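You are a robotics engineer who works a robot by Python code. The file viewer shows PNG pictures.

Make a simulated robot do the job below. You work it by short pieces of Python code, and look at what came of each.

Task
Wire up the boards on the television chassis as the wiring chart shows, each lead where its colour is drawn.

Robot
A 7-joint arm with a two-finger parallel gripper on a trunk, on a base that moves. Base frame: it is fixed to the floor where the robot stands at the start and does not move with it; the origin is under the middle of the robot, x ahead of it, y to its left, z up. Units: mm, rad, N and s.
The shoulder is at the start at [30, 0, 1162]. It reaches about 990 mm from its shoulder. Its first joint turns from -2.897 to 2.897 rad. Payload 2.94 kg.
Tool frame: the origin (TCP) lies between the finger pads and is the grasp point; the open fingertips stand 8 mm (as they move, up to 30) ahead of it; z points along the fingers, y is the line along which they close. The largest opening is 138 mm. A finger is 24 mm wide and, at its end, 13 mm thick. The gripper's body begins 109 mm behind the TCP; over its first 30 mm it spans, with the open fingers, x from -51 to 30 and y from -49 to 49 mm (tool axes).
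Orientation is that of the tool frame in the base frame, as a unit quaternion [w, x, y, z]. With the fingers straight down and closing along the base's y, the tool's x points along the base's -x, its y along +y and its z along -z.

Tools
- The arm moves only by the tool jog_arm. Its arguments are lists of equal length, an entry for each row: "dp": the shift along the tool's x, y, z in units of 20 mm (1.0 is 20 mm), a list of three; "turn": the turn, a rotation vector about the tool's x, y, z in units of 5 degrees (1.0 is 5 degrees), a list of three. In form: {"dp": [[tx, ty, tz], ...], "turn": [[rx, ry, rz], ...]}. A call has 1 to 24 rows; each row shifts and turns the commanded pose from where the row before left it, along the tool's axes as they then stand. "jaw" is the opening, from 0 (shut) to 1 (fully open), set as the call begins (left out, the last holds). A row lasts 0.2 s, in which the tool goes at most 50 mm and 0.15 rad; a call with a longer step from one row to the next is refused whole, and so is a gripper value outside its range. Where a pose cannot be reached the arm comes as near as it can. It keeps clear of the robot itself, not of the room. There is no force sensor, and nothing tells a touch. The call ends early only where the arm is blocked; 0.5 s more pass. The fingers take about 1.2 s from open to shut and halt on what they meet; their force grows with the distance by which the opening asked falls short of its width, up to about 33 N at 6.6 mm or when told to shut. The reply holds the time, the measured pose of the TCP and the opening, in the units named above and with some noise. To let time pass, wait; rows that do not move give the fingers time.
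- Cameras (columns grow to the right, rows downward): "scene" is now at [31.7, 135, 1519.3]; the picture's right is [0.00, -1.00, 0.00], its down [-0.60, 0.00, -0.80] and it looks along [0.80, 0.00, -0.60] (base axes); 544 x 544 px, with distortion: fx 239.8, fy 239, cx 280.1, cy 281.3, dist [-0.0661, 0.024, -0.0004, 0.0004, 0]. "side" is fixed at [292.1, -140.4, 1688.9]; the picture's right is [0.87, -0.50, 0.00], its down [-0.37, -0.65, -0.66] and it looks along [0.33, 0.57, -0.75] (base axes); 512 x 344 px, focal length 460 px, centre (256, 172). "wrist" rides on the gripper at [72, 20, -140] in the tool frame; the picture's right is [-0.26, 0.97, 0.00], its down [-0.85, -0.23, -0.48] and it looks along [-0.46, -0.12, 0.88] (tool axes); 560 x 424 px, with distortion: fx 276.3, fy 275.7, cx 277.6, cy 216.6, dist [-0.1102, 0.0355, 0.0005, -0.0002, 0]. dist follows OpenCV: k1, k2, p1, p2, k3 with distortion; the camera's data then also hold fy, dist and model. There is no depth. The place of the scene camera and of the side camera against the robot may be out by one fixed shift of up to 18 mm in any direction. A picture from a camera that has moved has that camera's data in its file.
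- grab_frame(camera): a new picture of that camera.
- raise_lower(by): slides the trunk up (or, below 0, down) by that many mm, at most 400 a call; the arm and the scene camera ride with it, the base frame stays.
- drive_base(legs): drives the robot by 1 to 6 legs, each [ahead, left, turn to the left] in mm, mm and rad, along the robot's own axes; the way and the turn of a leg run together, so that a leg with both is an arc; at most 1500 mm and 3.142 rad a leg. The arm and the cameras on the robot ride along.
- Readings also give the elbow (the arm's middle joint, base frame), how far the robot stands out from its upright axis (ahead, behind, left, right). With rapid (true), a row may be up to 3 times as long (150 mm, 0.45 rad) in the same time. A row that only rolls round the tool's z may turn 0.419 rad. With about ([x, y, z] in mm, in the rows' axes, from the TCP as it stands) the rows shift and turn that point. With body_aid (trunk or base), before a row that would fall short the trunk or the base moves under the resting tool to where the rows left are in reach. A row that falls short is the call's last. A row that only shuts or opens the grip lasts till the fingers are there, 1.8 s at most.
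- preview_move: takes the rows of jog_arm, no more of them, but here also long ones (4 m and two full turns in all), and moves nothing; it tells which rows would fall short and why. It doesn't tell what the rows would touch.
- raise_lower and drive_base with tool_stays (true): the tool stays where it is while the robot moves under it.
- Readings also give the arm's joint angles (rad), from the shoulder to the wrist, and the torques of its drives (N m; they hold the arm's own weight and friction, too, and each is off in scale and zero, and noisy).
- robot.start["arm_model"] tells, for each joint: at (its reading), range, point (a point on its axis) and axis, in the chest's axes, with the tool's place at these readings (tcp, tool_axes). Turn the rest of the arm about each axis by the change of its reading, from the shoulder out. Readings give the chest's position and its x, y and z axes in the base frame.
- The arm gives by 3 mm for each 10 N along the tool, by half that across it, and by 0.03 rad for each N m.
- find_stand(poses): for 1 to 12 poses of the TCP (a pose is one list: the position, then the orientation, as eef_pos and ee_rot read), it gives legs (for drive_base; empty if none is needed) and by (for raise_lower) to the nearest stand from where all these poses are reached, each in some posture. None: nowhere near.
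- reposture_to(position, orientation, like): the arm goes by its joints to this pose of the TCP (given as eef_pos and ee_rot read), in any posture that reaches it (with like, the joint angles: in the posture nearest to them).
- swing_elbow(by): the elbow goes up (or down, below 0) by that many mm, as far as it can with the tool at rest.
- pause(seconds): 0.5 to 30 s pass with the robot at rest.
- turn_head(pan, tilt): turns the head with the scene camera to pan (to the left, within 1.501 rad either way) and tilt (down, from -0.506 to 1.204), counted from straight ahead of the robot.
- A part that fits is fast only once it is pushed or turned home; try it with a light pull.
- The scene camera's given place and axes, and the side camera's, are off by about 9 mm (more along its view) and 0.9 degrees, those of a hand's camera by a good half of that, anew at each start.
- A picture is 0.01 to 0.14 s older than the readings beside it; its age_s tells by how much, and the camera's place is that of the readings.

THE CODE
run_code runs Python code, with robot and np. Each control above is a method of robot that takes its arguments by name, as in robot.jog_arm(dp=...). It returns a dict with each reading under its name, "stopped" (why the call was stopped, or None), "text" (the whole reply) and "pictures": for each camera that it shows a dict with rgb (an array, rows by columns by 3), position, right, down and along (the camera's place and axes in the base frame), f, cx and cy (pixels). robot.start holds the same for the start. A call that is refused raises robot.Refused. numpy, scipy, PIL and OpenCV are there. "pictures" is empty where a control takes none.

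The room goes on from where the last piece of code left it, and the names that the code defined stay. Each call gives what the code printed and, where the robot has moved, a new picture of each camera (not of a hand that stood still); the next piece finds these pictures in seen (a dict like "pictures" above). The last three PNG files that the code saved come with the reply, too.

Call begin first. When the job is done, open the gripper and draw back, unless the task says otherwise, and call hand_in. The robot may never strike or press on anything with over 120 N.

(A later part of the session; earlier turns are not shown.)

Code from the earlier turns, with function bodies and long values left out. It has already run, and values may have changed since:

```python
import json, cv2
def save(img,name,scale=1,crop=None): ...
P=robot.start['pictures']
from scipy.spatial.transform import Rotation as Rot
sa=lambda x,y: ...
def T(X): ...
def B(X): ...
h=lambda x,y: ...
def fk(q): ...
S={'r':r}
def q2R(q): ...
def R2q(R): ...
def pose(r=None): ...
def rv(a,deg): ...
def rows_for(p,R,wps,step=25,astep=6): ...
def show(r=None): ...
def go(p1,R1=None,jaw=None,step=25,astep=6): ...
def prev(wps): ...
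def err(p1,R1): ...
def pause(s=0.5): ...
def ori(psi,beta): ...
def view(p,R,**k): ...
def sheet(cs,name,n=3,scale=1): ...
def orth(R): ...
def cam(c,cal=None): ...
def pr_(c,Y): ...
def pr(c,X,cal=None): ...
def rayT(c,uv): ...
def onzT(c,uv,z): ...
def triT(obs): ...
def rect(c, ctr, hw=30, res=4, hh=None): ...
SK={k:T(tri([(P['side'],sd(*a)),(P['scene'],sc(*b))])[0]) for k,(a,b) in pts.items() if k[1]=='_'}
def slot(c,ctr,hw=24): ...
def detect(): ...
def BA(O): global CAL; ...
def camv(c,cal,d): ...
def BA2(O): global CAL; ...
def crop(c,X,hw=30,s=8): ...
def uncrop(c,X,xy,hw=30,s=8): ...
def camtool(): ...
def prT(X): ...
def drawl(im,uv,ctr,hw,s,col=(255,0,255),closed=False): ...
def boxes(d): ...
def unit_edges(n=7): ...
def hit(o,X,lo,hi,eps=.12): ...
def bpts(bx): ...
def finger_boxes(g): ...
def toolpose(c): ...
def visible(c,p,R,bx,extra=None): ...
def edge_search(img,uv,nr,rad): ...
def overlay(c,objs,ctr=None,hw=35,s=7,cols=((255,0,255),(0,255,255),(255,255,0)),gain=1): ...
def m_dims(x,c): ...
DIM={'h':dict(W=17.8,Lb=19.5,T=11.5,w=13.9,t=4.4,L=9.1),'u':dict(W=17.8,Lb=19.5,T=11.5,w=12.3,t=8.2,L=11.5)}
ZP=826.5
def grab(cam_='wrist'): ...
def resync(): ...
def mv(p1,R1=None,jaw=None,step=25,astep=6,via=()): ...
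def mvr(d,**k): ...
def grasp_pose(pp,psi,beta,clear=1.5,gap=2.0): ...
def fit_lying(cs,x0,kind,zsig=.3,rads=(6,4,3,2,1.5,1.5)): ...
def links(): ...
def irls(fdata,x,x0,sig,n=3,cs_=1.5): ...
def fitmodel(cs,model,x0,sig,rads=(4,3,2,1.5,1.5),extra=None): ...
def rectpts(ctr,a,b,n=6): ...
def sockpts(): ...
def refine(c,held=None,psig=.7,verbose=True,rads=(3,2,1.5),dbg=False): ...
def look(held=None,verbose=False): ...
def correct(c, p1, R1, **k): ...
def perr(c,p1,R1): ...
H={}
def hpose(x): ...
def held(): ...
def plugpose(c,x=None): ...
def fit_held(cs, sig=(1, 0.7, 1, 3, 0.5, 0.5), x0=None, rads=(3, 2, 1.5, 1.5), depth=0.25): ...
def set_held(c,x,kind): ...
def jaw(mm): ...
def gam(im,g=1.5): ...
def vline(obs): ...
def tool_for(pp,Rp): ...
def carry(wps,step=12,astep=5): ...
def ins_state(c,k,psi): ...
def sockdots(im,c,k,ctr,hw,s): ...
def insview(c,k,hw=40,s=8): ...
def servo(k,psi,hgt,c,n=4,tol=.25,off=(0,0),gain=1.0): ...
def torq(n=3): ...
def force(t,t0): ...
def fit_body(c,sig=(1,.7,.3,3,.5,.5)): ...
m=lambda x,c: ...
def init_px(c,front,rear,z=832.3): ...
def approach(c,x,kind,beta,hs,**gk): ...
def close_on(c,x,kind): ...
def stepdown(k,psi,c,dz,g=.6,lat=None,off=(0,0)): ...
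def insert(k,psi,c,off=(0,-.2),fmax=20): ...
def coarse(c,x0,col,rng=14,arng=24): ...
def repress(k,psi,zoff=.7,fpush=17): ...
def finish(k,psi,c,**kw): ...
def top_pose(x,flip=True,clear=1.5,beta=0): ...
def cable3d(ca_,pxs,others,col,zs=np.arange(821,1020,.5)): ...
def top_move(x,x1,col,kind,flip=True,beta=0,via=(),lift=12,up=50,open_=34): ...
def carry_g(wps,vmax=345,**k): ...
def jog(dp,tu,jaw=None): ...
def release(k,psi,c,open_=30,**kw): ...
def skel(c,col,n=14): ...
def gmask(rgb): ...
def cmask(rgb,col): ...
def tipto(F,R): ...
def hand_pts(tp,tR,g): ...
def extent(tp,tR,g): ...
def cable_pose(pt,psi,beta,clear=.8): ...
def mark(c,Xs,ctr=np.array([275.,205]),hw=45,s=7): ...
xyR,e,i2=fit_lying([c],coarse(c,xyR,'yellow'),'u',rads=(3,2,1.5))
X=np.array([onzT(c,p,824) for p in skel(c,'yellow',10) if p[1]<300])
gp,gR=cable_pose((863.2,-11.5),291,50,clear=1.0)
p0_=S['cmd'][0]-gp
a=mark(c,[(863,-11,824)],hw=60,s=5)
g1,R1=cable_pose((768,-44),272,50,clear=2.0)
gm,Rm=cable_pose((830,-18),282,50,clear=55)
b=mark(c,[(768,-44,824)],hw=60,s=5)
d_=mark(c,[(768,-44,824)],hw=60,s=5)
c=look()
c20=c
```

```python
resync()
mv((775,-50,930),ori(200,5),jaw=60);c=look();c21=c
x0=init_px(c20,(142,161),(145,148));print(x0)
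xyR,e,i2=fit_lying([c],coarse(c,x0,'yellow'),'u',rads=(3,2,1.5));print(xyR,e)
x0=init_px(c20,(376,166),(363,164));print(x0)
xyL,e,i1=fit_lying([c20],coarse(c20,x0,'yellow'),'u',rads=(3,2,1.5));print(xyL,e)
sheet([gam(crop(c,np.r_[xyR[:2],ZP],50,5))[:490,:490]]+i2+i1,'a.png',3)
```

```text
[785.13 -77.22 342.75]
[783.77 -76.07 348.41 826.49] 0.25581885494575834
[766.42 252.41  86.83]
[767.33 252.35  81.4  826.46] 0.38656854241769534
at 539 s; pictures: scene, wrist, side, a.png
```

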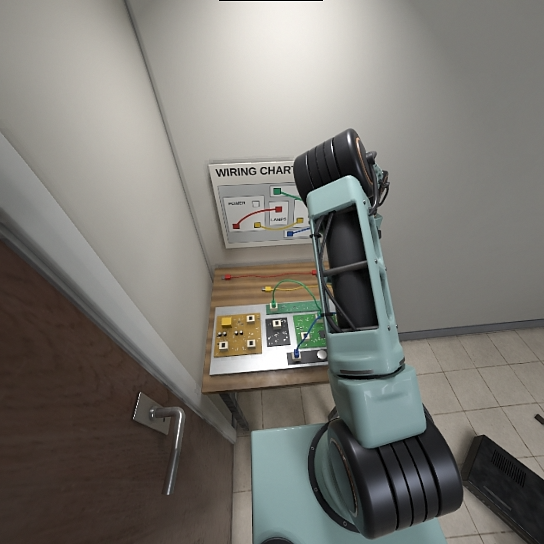

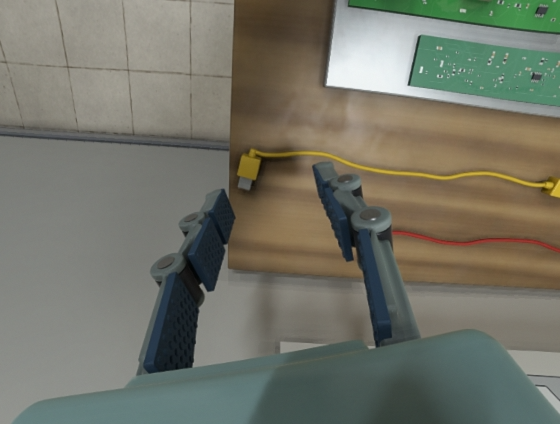

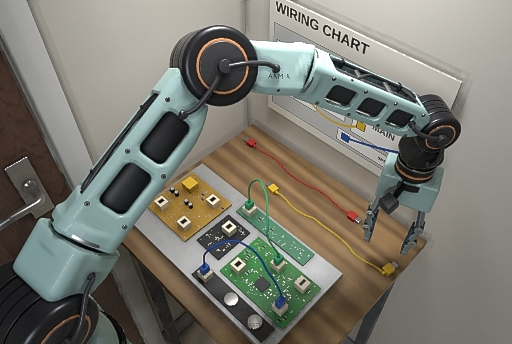

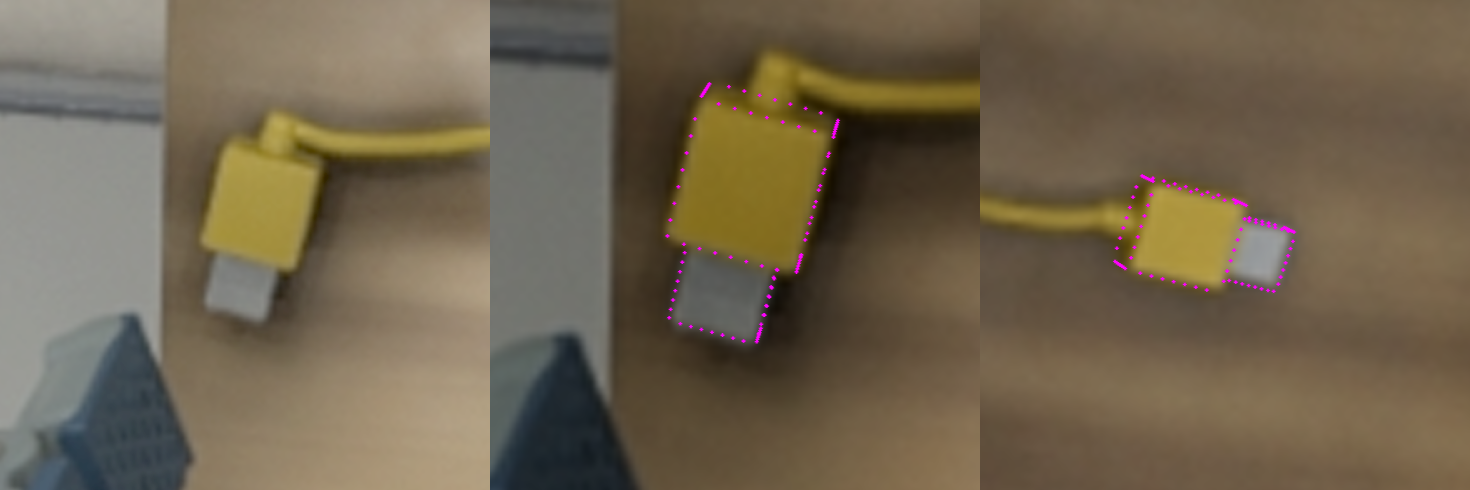

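```python
x=xyL;gp,gR=grasp_pose((x[0],x[1],ZP),x[2],55);extent(gp,gR,32)
mv((775,60,1000),ori(150,5),jaw=32);mv(gp+[0,0,90],gR,via=[((775,180,990),ori(100,30))]);c=look();show()
x,e,im=fit_lying([c],coarse(c,x,'yellow',6,8),'u',rads=(3,2,1.5));print(x,e)
c,x,ims=approach(c,x,'u',55,[40,15,6]);sheet(im+ims,'a.png',4)
```

```text
umax [796, 800, 795, 800, 752, 745, 747, 742, 800, 800, 772, 797, 789, 800] vmax 257 zmin [822, 834, 841, 854, 822, 834, 841, 854, 884, 887, 869, 971, 915, 929]
p [762.32 222.26 940.7 ] z [ 0.12  0.81 -0.57] y [ 0.99 -0.14  0.  ] grip 32.1 q [-0.188, 0.981, -0.62, 1.682, 1.482, 1.499, 0.553] stop None
[766.33 252.3   84.85 826.39] 0.39998204087808303
40 plug [766.46 252.3   85.02 826.36] 0.46 err [ 0.03 -0.06 -0.08] [ 0.15  0.03 -0.42]
15 plug [766.29 252.55  85.11 826.29] 0.48 err [-0.29  1.25 -0.86] [0.16 0.01 0.  ]
6 plug [766.31 252.47  85.14 826.31] 0.48 err [-0.45 -0.82  0.12] [ 0.18  0.03 -0.03]
at 551 s; pictures: scene, wrist, side, a.png
```

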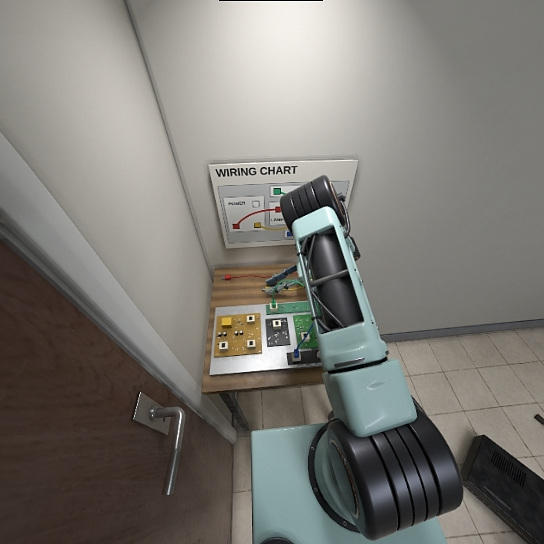

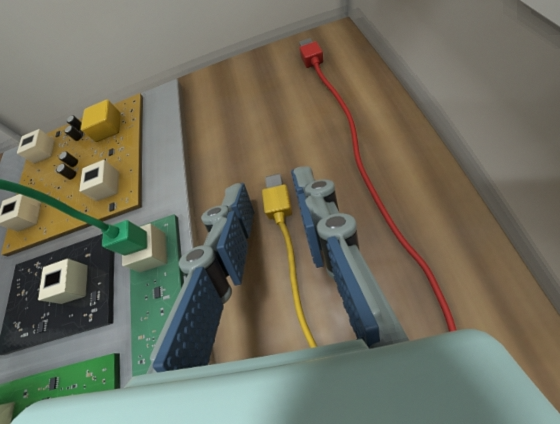

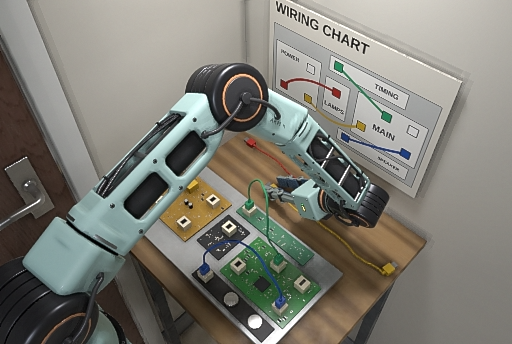

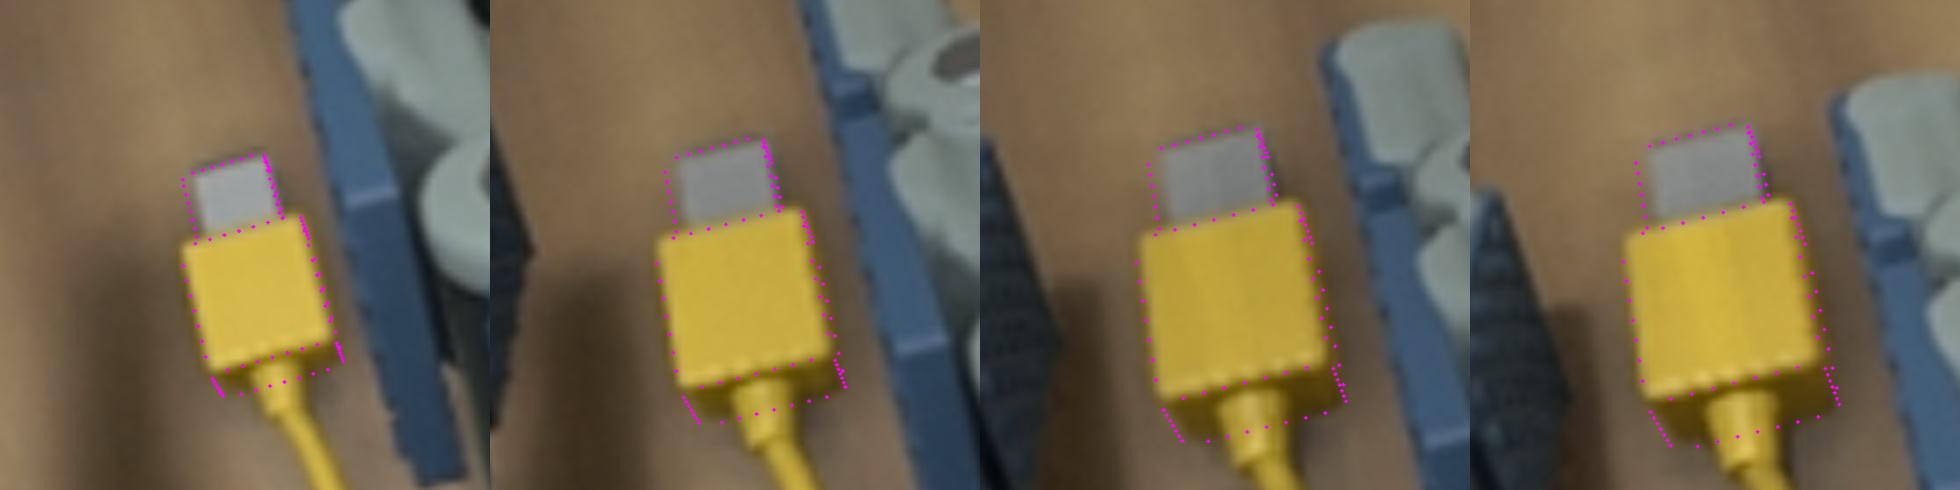

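```python
DIM['u'].update(w=11.7,L=12.0)
c,x,ims=approach(c,x,'u',55,[0])
ca,ia=close_on(c,x,'u')
mvr([0,5,25],step=10);cb=look(held());xb,e,ib=fit_held([cb]);print(xb,e,cb['grip'])
sheet(ia+ib,'a.png',2)
w=[((780,405,852),90,88),((765,395,875),130,65),((720,375,905),175,42)]
for p,a,b in w: extent(*tool_for(p,ori(a,b)),18)
prev([tool_for(p,ori(a,b)) for p,a,b in w])
carry_g(w);print(S['r']['stands out'])
```

```text
0 plug [766.36 252.81  83.68 826.26] 0.54 err [ 0.85 -0.97 -0.16] [-0.26  0.01  1.44]
expected [-0.04 -0.17 38.62 35.26  0.    0.  ]
grip 18.3 held [-0.15  0.04 38.61 34.84 -0.06  0.34] 0.5241356650921537 [766.55 252.77 826.23]
[-0.72  0.01 38.41 31.49  0.11 -0.08] 0.5781800305457628 18.3
umax [802, 809, 805, 813, 771, 767, 771, 768, 826, 829, 805, 822, 825, 840] vmax 405 zmin [848, 861, 869, 882, 848, 861, 869, 882, 914, 918, 901, 1001, 949, 964]
umax [802, 811, 818, 827, 779, 779, 792, 793, 854, 889, 881, 836, 913, 962] vmax 426 zmin [877, 896, 907, 927, 877, 896, 907, 927, 972, 988, 978, 1053, 1043, 1074]
umax [739, 742, 744, 748, 736, 738, 741, 744, 754, 779, 797, 695, 801, 828] vmax 437 zmin [913, 936, 947, 971, 913, 936, 947, 971, 1021, 1048, 1046, 1084, 1117, 1160]
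every row is in reach
(90, 88) elbow [ 545.9   246.63 1288.3 ] wrist [ 778.85  158.76 1039.95] q [-0.391, 1.127, -0.513, 1.504, 1.571, 1.342, 0.642]
LARGE ERR (array([-3.52, -5.32,  2.9 ]), array([-0.13, -0.22,  0.08]))
(130, 65) elbow [ 530.8   290.11 1272.57] wrist [ 859.15  274.33 1147.61] q [-0.536, 1.196, -0.696, 1.033, 1.065, 1.527, 0.67]
(175, 42) elbow [ 432.06  360.61 1355.71] wrist [ 754.62  374.37 1216.31] q [-0.915, 0.942, -0.812, 1.422, 0.726, 1.204, 0.049]
GUARD
[598.0, 283.0, 305.0, 283.0]
at 564 s; pictures: scene, wrist, side, a.png
```

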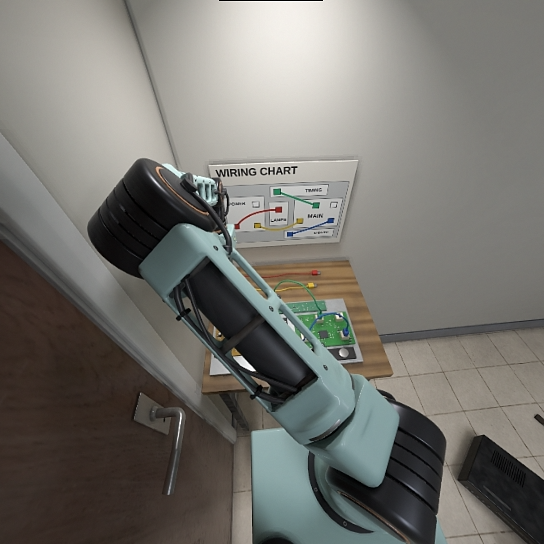

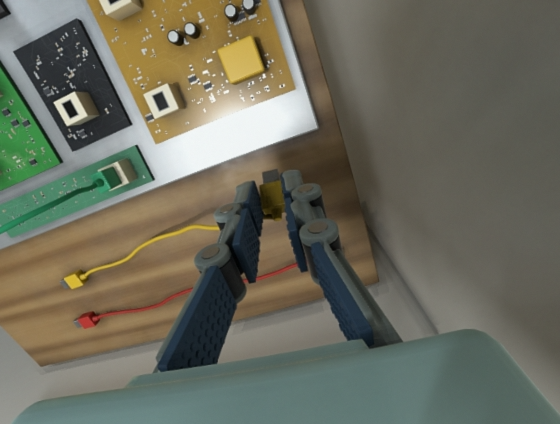

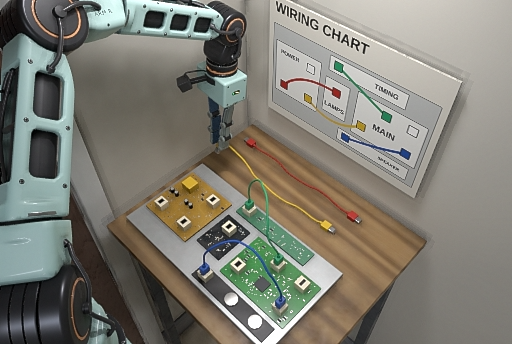

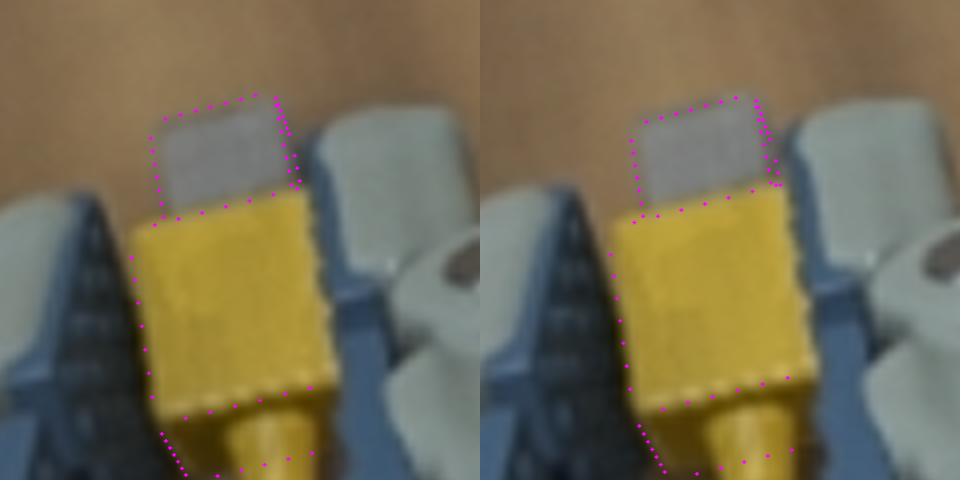

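```python
def reach(tp,tR,g):
    Ps=hand_pts(tp,tR,g)[:12];A=np.vstack(Ps);u,v=A[:,0].max(),A[:,1].max()
    for z,rad in ((-200,48),(-235,50),(-272,62)):
        q=tp+tR[:,2]*z;u=max(u,q[0]+rad);v=max(v,q[1]+rad)
    return u,v
_mv=mv
def mv(p1,R1=None,jaw=None,step=25,astep=6,via=(),ulim=893,vlim=450):
    p,R=S['cmd'];R1=R if R1 is None else R1;g=max(S['r']['grip_width'],jaw or 0);u0,v0=reach(p,R,g)
    for pb,Rb in list(via)+[(p1,R1)]:
        w_=Rot.from_matrix(R.T@Rb).as_rotvec()
        for t in np.linspace(0,1,9)[1:]:
            u,v=reach(p+t*(np.array(pb)-p),R@Rot.from_rotvec(w_*t).as_matrix(),g)
            if u>max(ulim,u0+.5) or v>max(vlim,v0+.5): raise RuntimeError('wall check: u %.0f v %.0f'%(u,v))
        p,R=np.array(pb,float),Rb
    return _mv(p1,R1,jaw,step,astep,via)
def elbow_up(by=60):
    r=robot.swing_elbow(by=by);S['r']=r;print('elbow',links()[0][3],r['stands out'],r['joint angles']);resync()
elbow_up(80)
a=P['side']['rgb'];b=grab('side')['rgb']
d=cv2.phaseCorrelate(cv2.cvtColor(a[20:190,290:460],cv2.COLOR_RGB2GRAY).astype(np.float32),cv2.cvtColor(b[20:190,290:460],cv2.COLOR_RGB2GRAY).astype(np.float32));print('chart shift px',d)
c=look(held());print(fit_held([c])[:2])
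```

```text
elbow [ 459.26  289.92 1389.99] [604.0, 283.0, 289.0, 283.0] [-0.628, 0.798, -0.321, 1.429, 0.325, 1.068, 0.295]
chart shift px ((-0.0036958934658457565, -0.003996204212839416), 0.9770495429156739)
(array([-0.43,  0.2 , 38.48, 32.01, -0.41,  0.34]), np.float64(0.28701644649199176))
at 566 s; pictures: scene, wrist, side
```

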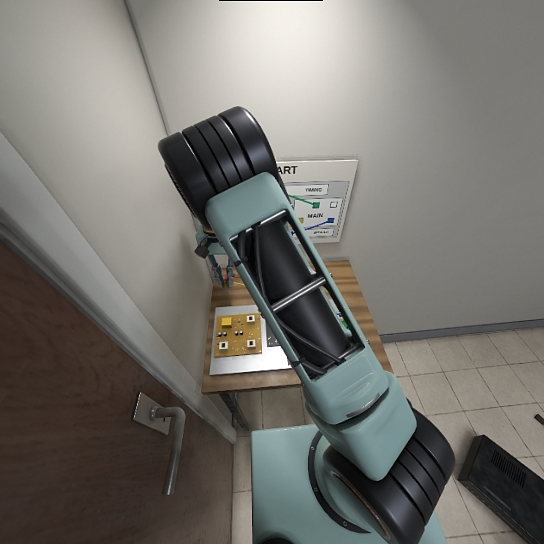

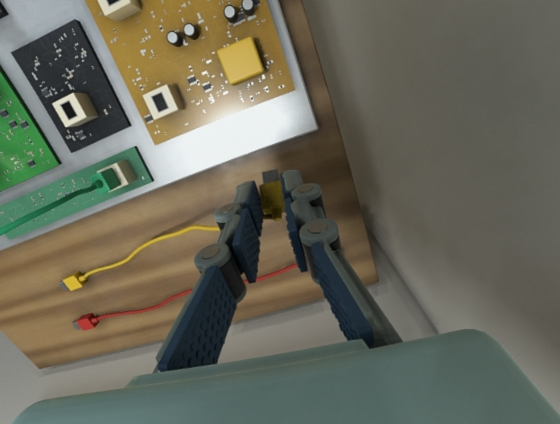

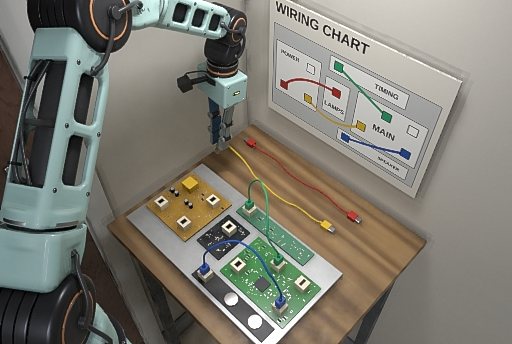

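```python
k='P_yel'
w=[((645,365,905),200,30),((580,340,900),245,14),((548,325,892),268,2),(SK[k]+[0,0,28],270,0)]
prev([tool_for(p,ori(a,b)) for p,a,b in w])
if carry_g(w):
    c=look(held(),True);xb,e,ib=fit_held([c]);print(ins_state(c,k,270),xb,e)
    save(gam(insview(c,k,40,8)),'a.png')
```

```text
every row is in reach
(200, 30) elbow [ 384.55  265.   1459.33] wrist [ 618.12  358.61 1213.67] q [-0.735, 0.513, -0.262, 1.951, 0.188, 0.613, 0.012]
(245, 14) elbow [ 381.77  126.25 1488.33] wrist [ 531.42  238.34 1190.5 ] q [0.159, 0.361, 0.534, 2.391, 0.449, 0.194, -1.237]
(268, 2) elbow [ 415.14   -9.07 1435.37] wrist [ 540.98  154.75 1150.76] q [0.763, 0.653, 0.923, 2.417, 0.3, 0.257, -1.785]
(270, 0) elbow [ 414.07  -36.12 1420.33] wrist [ 544.17  126.98 1137.24] q [0.843, 0.714, 0.913, 2.407, 0.244, 0.29, -1.862]
refine [ 0.62 -0.37  0.68 -0.01 -0.05  0.04] n 159 mad 0.32
(array([ 0.7 , -0.21, 15.53]), array([-0.19, -0.29, -0.31])) [-0.32  0.39 38.53 31.44 -0.3   0.26] 0.30712993069668865
at 573 s; pictures: scene, wrist, side, a.png
```

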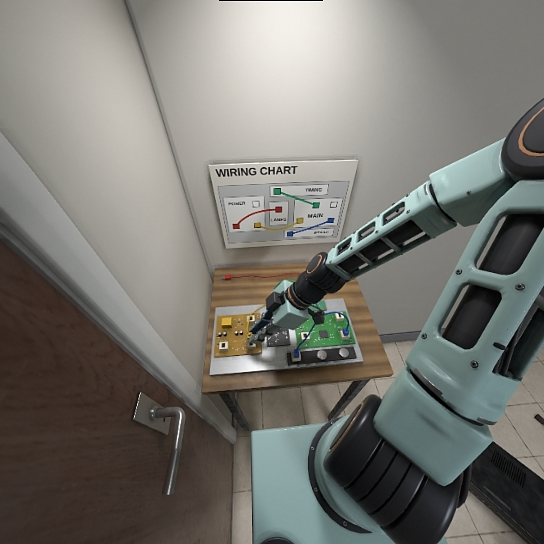

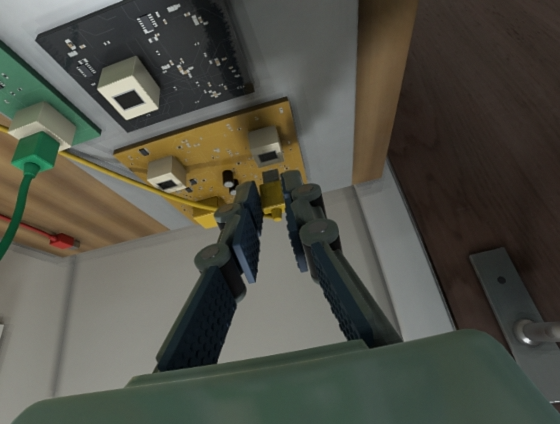

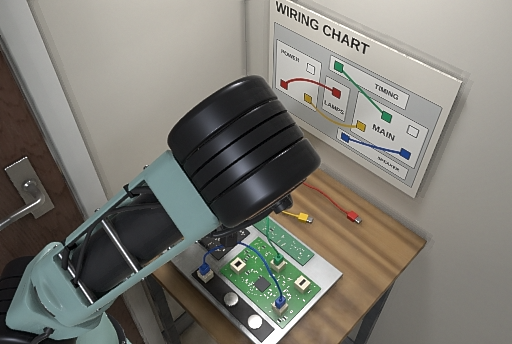

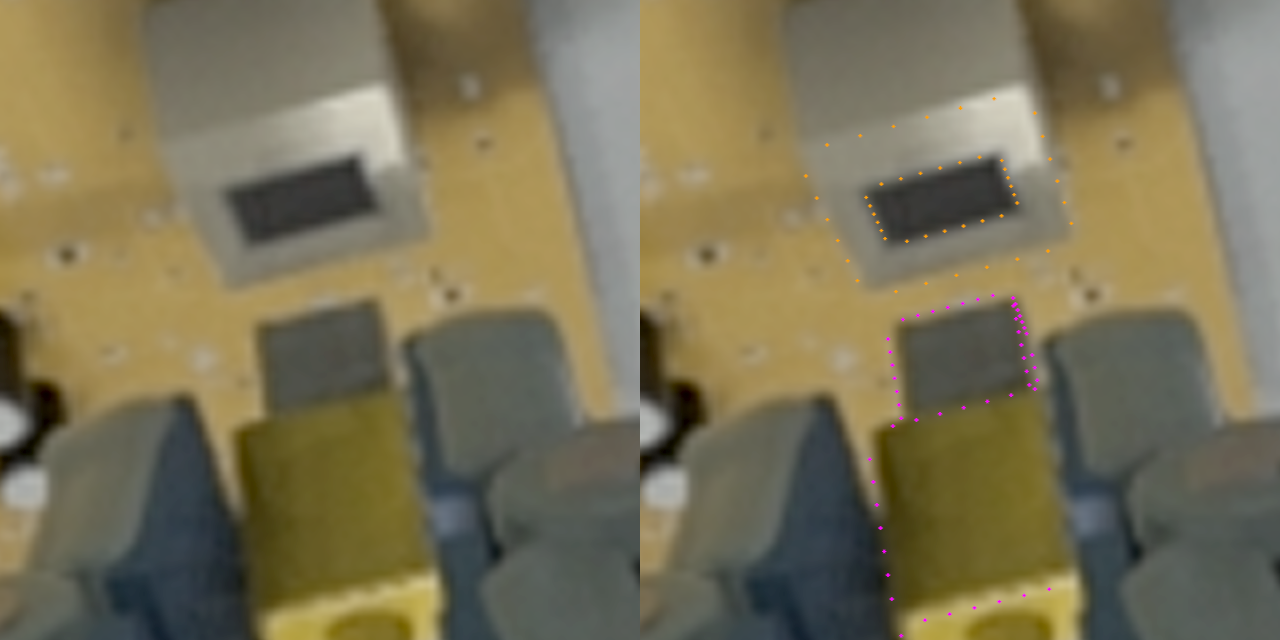

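```python
H['x'][1]=0.45
c=servo(k,270,6,c,1);c=servo(k,270,2.5,c,2,tol=.5,gain=.8)
save(gam(insview(c,k,30,10)),'b.png')
c,ok,ims=insert(k,270,c);print(ok);sheet(ims,'a.png',6)
```

```text
[-0.69 -0.7   5.79] [-0.18 -0.16 -0.3 ]
[ 0.33 -0.67  2.88] [-0.19 -0.21 -0.21]
[0.46 0.3  2.88] [-0.16 -0.28 -0.28]
tip [0.26 0.27 1.28] cmd [-0.69  1.    2.24] ang [-0.27 -0.29 -0.32] F [ 0.1  0.1 -0.1] grip 18.3
tip [-0.82  0.1   0.52] cmd [-0.84  0.72  0.94] ang [-0.24 -0.29 -0.28] F [ 0.4 -0.1 -0. ] grip 18.3
tip [-0.42  0.02 -0.7 ] cmd [-0.35  0.54 -0.36] ang [-0.17 -0.22 -0.29] F [0.4 0.3 1.3] grip 18.3
tip [-0.11  0.18 -1.89] cmd [-0.1   0.4  -1.66] ang [-0.03 -0.25 -0.33] F [0.8 1.2 2.6] grip 18.3
tip [-0.41 -0.19 -2.49] cmd [-0.1   0.4  -3.16] ang [-0.11 -0.26 -0.28] F [0.6 0.9 4.2] grip 18.3
tip [-0.37 -0.21 -4.03] cmd [-0.1   0.4  -4.66] ang [ 0.15 -0.29 -0.25] F [1.2 3.2 3.2] grip 18.3
tip [ 0.04  0.19 -5.42] cmd [-0.1   0.4  -6.16] ang [ 0.15 -0.13 -0.25] F [-0.2  1.3  4.7] grip 18.3
tip [-0.19  0.05 -6.19] cmd [-0.1   0.4  -7.66] ang [ 0.19 -0.25 -0.24] F [0.9 1.6 6.2] grip 18.3
tip [-0.51 -0.26 -6.47] cmd [-0.1   0.4  -9.16] ang [ 0.26 -0.28 -0.24] F [1.2 2.  8.7] grip 18.1
tip [-0.69 -0.45 -7.04] cmd [ -0.1    0.4  -10.66] ang [ 0.3  -0.24 -0.21] F [ 1.3  2.2 10. ] grip 18.1
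tip [-0.3   0.17 -9.63] cmd [ -0.1    0.4  -12.16] ang [ 0.31 -0.24 -0.28] F [1.2 2.  8.5] grip 18.1
tip [ -0.44  -0.06 -10.74] cmd [ -0.1    0.4  -13.66] ang [ 0.22 -0.23 -0.3 ] F [1.2 2.  8.2] grip 18.1
tip [ -0.46   0.04 -11.44] cmd [ -0.1    0.4  -15.16] ang [ 0.32 -0.26 -0.29] F [ 0.6  0.1 11.7] grip 18.1
LARGE ERR (array([-2.91,  1.33,  4.66]), array([ 0.43, -0.31, -0.23]))
tip [ -0.67  -0.07 -11.58] cmd [ -0.1    0.4  -16.66] ang [ 0.53 -0.33 -0.22] F [ 0.9  0.5 16.4] grip 18.1
True
at 606 s; pictures: scene, wrist, side, b.png, a.png
```

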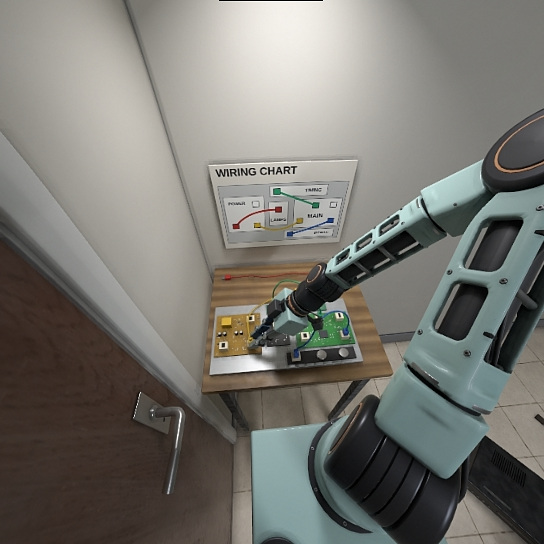

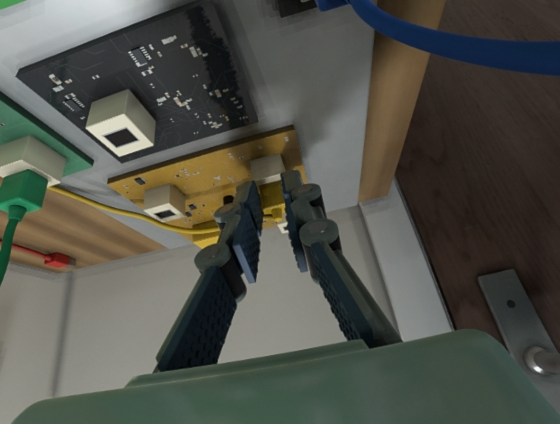

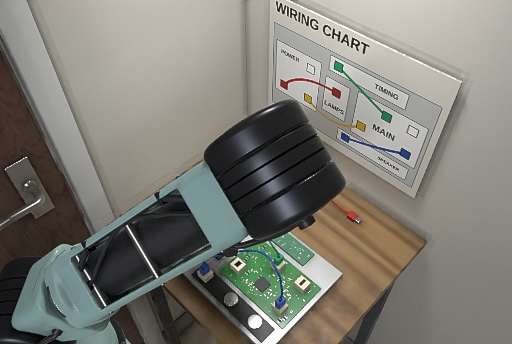

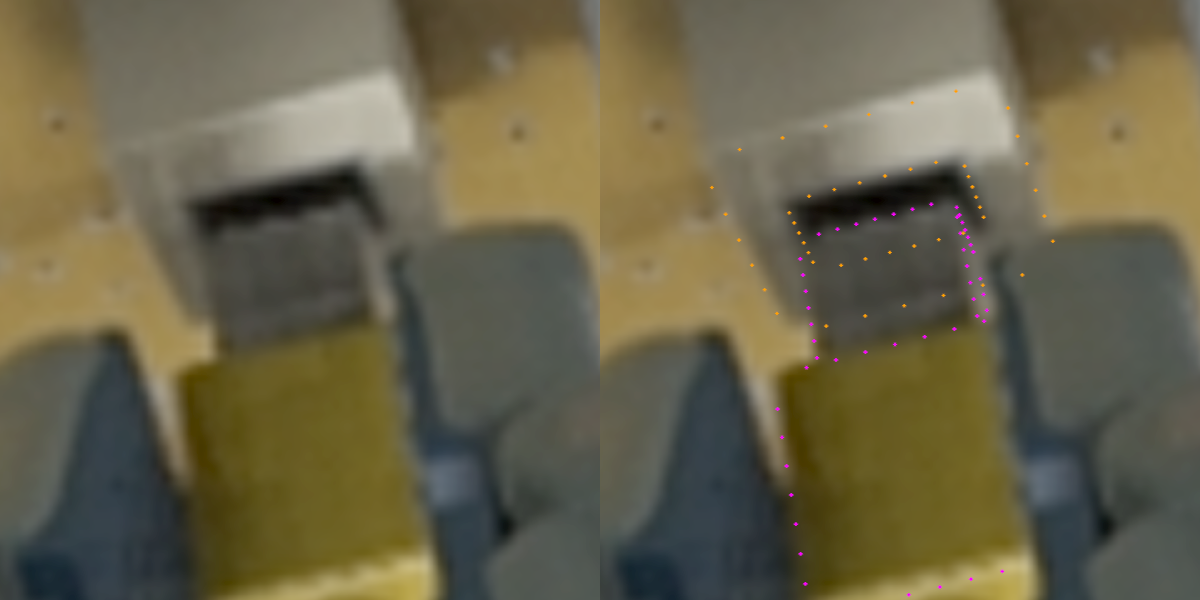

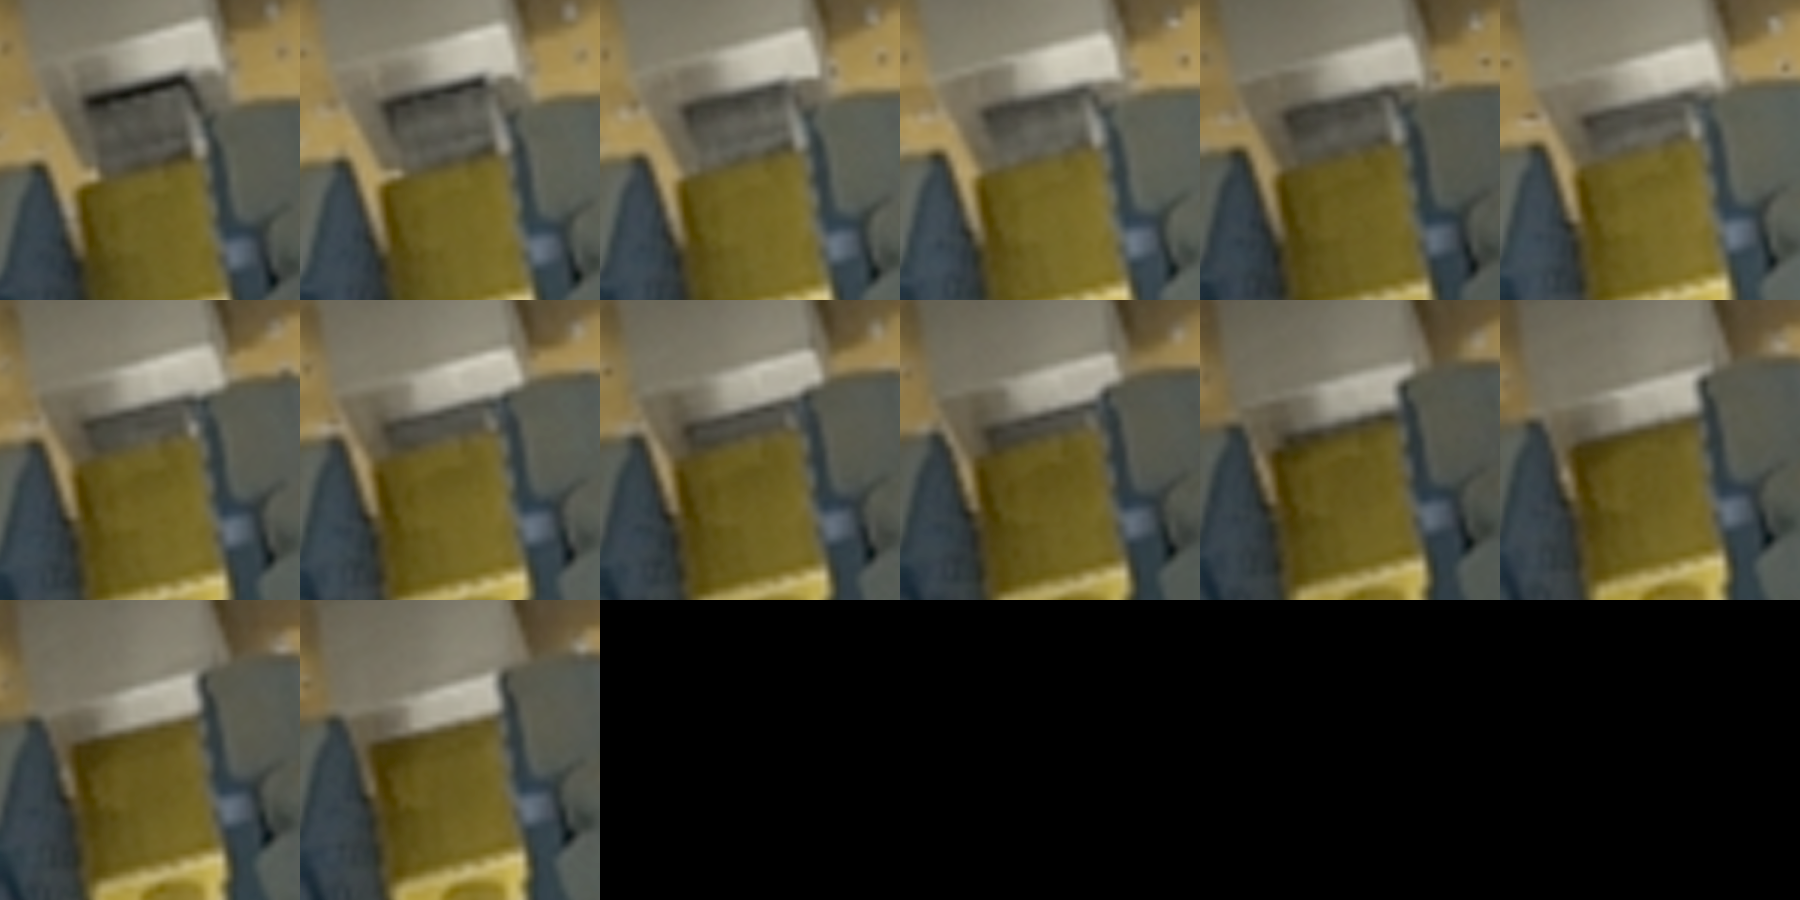

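```python
sheet(finish(k,270,c,back=35,up=45),'a.png',2)
mv((570,270,1060),ori(250,-10));mv((720,200,1050),ori(190,5),jaw=50);c=look();c22=c;save(c['rgb'],'b.png',2);print(links()[0][3])
```

```text
tip [ -0.64  -0.17 -11.61] cmd [ -0.1    0.4  -11.28] ang [ 0.19 -0.19 -0.13] F [-0.6  1.4  2.6] grip 18.1
tip [ -0.73  -0.2  -11.35] cmd [ -0.1    0.4  -10.28] ang [-0.04  0.05 -0.06] F [-1.8  0.4 -1.2] grip 18.1
tip [ -0.67  -0.19 -11.58] cmd [ -0.1    0.4  -13.47] ang [ 0.28 -0.03  0.04] F [-1.3  1.7  7.1] grip 18.1
LARGE ERR (array([-2.75,  1.18,  5.56]), array([ 0.62, -0.2 , -0.1 ]))
tip [ -0.59  -0.04 -11.73] cmd [ -0.1    0.4  -17.66] ang [ 0.73 -0.27  0.06] F [-0.3  3.3 16.1] grip 18.1
tip [ -0.61  -0.1  -11.7 ] cmd [ -0.1   0.4 -14.4] ang [ 0.25 -0.14 -0.  ] F [-1.6 -0.1  7.6] grip 18.1
jaw 29.7
seat offset (array([-0.12,  0.07, -0.15]), np.float64(0.5187571574633943))
[ 436.22   96.51 1453.  ]
at 625 s; pictures: scene, wrist, side, a.png, b.png
```

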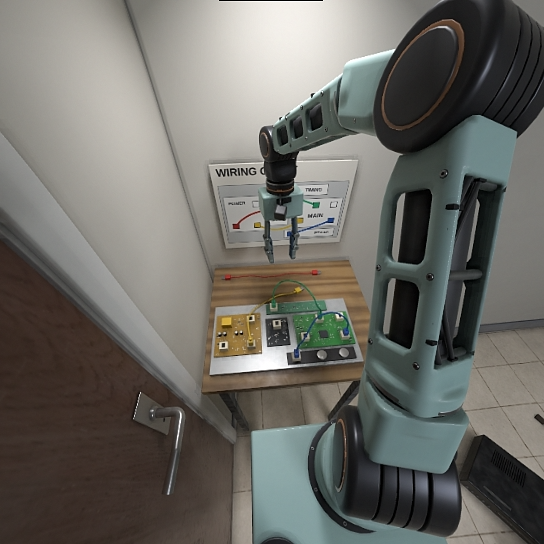

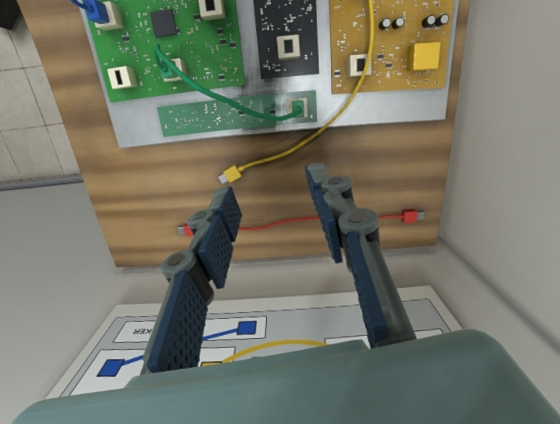

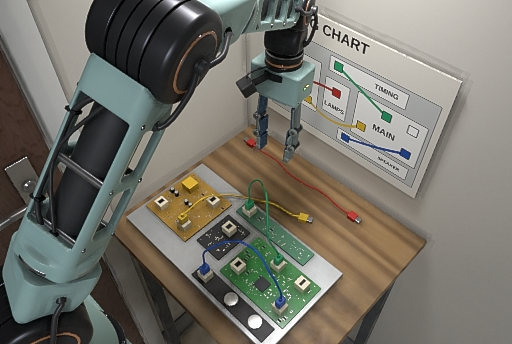

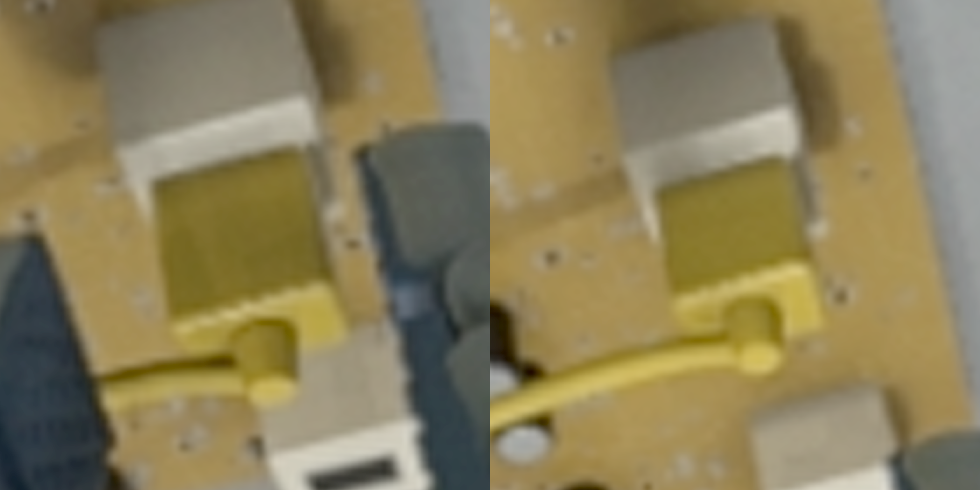

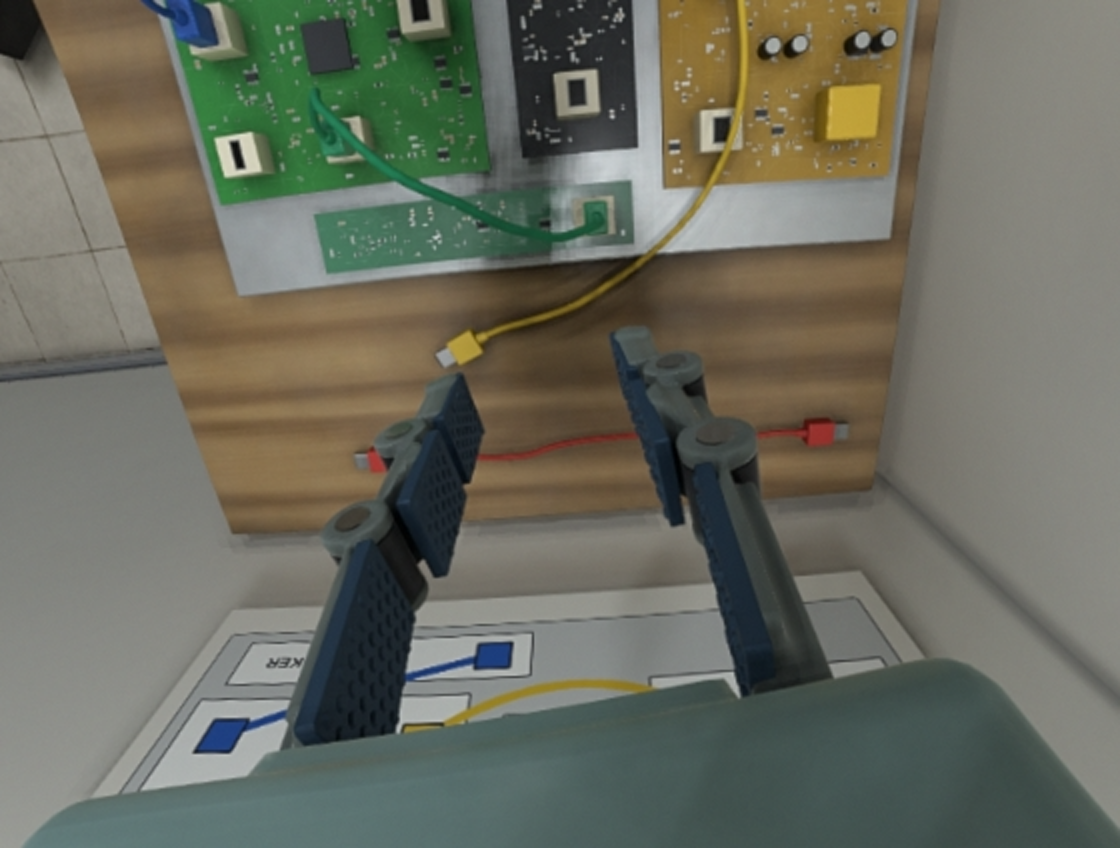

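```python
x0=init_px(c22,(226,177),(239,171));print(x0)
x,e,im=fit_lying([c22],coarse(c22,x0,'yellow'),'u',rads=(3,2,1.5));print(x,e)
tp,tR=top_pose(x);extent(tp,tR,34);print(np.array([p.min(0) for p in hand_pts(tp,tR,34)])[[8,9,10,11]])
mv((760,140,1050),tR,jaw=34)
c,x,ims=top_move(x,np.array([805,272,338.]),'yellow','u',via=[np.array([795,190,315.])],lift=15);sheet(im+ims,'a.png',3);show()
```

```text
[755.01 127.79 289.21]
[755.18 127.67 293.3  826.45] 0.41938356802810944
umax [784, 791, 786, 795, 740, 737, 741, 739, 799, 808, 794, 768, 810, 830] vmax 250 zmin [822, 846, 856, 882, 822, 846, 856, 882, 932, 960, 960, 986, 1032, 1076]
[[703.83 106.72 931.5 ]
 [694.35  89.92 960.5 ]
 [740.12  80.12 960.5 ]
 [709.7  187.37 986.5 ]]
from [755.05 128.1  292.4  826.51] 0.3662222985441532
(array([-1.09, -0.56,  0.05]), array([ 0.08,  0.11, -0.05]))
grip 18.0
to [803.21 270.52 332.25 826.5 ] 0.23554497681181852
p [794.63 274.01 899.8 ] z [-0.   -0.01 -1.  ] y [ 0.38  0.93 -0.01] grip 33.9 q [-0.003, 0.901, 0.386, 1.403, -0.384, 0.916, 0.88] stop None
at 643 s; pictures: scene, wrist, side, a.png
```

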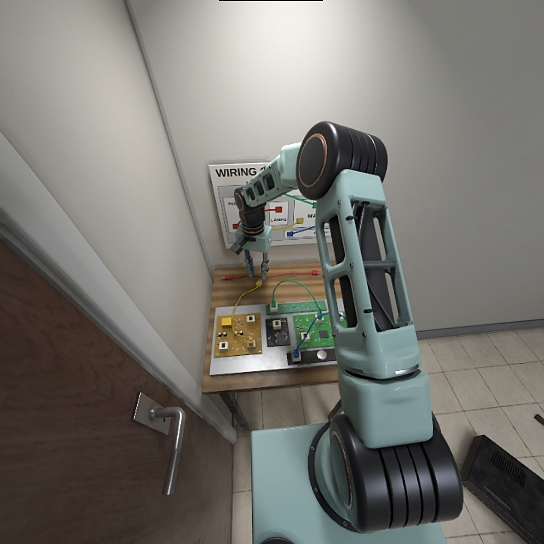

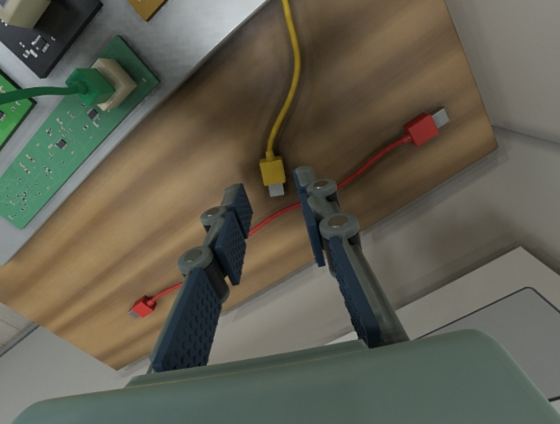

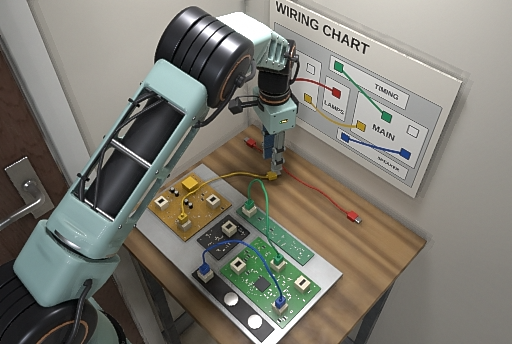

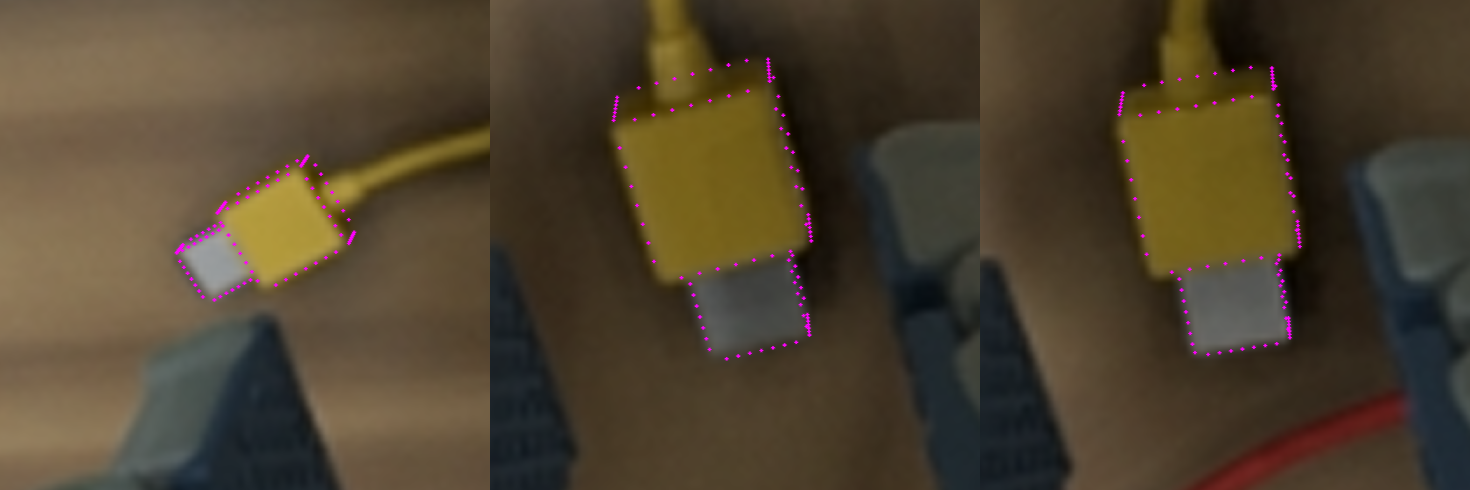

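```python
c,x,ims=top_move(x,np.array([809,279,354.]),'yellow','u',lift=4);sheet(ims,'a.png',2)
gp,gR=grasp_pose((x[0],x[1],ZP),x[2],55);print(reach(gp,gR,32));extent(gp,gR,32)
w=[((750,290,1060),ori(165,0)),((735,290,1060),ori(80,0)),((735,290,1060),ori(10,20)),(gp+[0,0,170],gR)]
prev(w+[(gp,gR)])
for a in w:
    mv(*a,jaw=32);show();print('  ',links()[0][3],S['r']['stands out'])
    if S['r']['stands out'][2]>295: break
```

```text
from [803.73 270.33 331.72 826.53] 0.3536315541237912
(array([-0.74, -1.09, -1.25]), array([ 0.1 , -0.06,  0.08]))
grip 18.1
to [813.46 277.98 339.17 826.5 ] 0.21977767317872474
(np.float64(824.1684379273821), np.float64(430.08527346029086))
umax [808, 790, 782, 763, 824, 810, 799, 784, 747, 735, 694, 738, 687, 666] vmax 453 zmin [822, 834, 841, 854, 822, 834, 841, 854, 884, 887, 869, 971, 915, 929]
every row is in reach
p [ 748.94  290.   1058.5 ] z [ 0. -0. -1.] y [ 0.26  0.96 -0.  ] grip 31.6 q [0.051, 0.592, 0.504, 1.478, -0.305, 1.147, 0.773] stop None
   [ 452.17  137.27 1444.06] [606.0, 283.0, 283.0, 283.0]
p [ 734.28  288.78 1059.6 ] z [-0.  0. -1.] y [ 0.98 -0.18 -0.  ] grip 31.6 q [-0.154, 0.517, 0.199, 1.532, -0.108, 1.107, 2.126] stop None
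   [ 429.28  170.64 1458.24] [592.0, 283.0, 283.0, 283.0]
p [ 733.27  289.99 1058.6 ] z [ 0.34  0.05 -0.94] y [ 0.17 -0.99  0.01] grip 31.6 q [-0.908, 0.368, -0.695, 1.911, 0.33, 0.613, 3.021] stop None
   [ 337.61  239.85 1488.12] [576.0, 283.0, 283.0, 283.0]
STOPPED stopped in row 8: the arm was blocked; the commanded pose is now the measured one
NEAR WALL [619.0, 283.0, 355.0, 283.0]
p [ 776.7   287.59 1025.  ] z [ 0.73 -0.23 -0.64] y [-0.29 -0.96  0.01] grip 31.6 q [-1.491, 0.899, -1.216, 2.087, 1.155, 0.122, 3.03] stop None
   [ 281.98  416.38 1377.1 ] [619.0, 283.0, 355.0, 283.0]
at 665 s; pictures: scene, wrist, side, a.png
```

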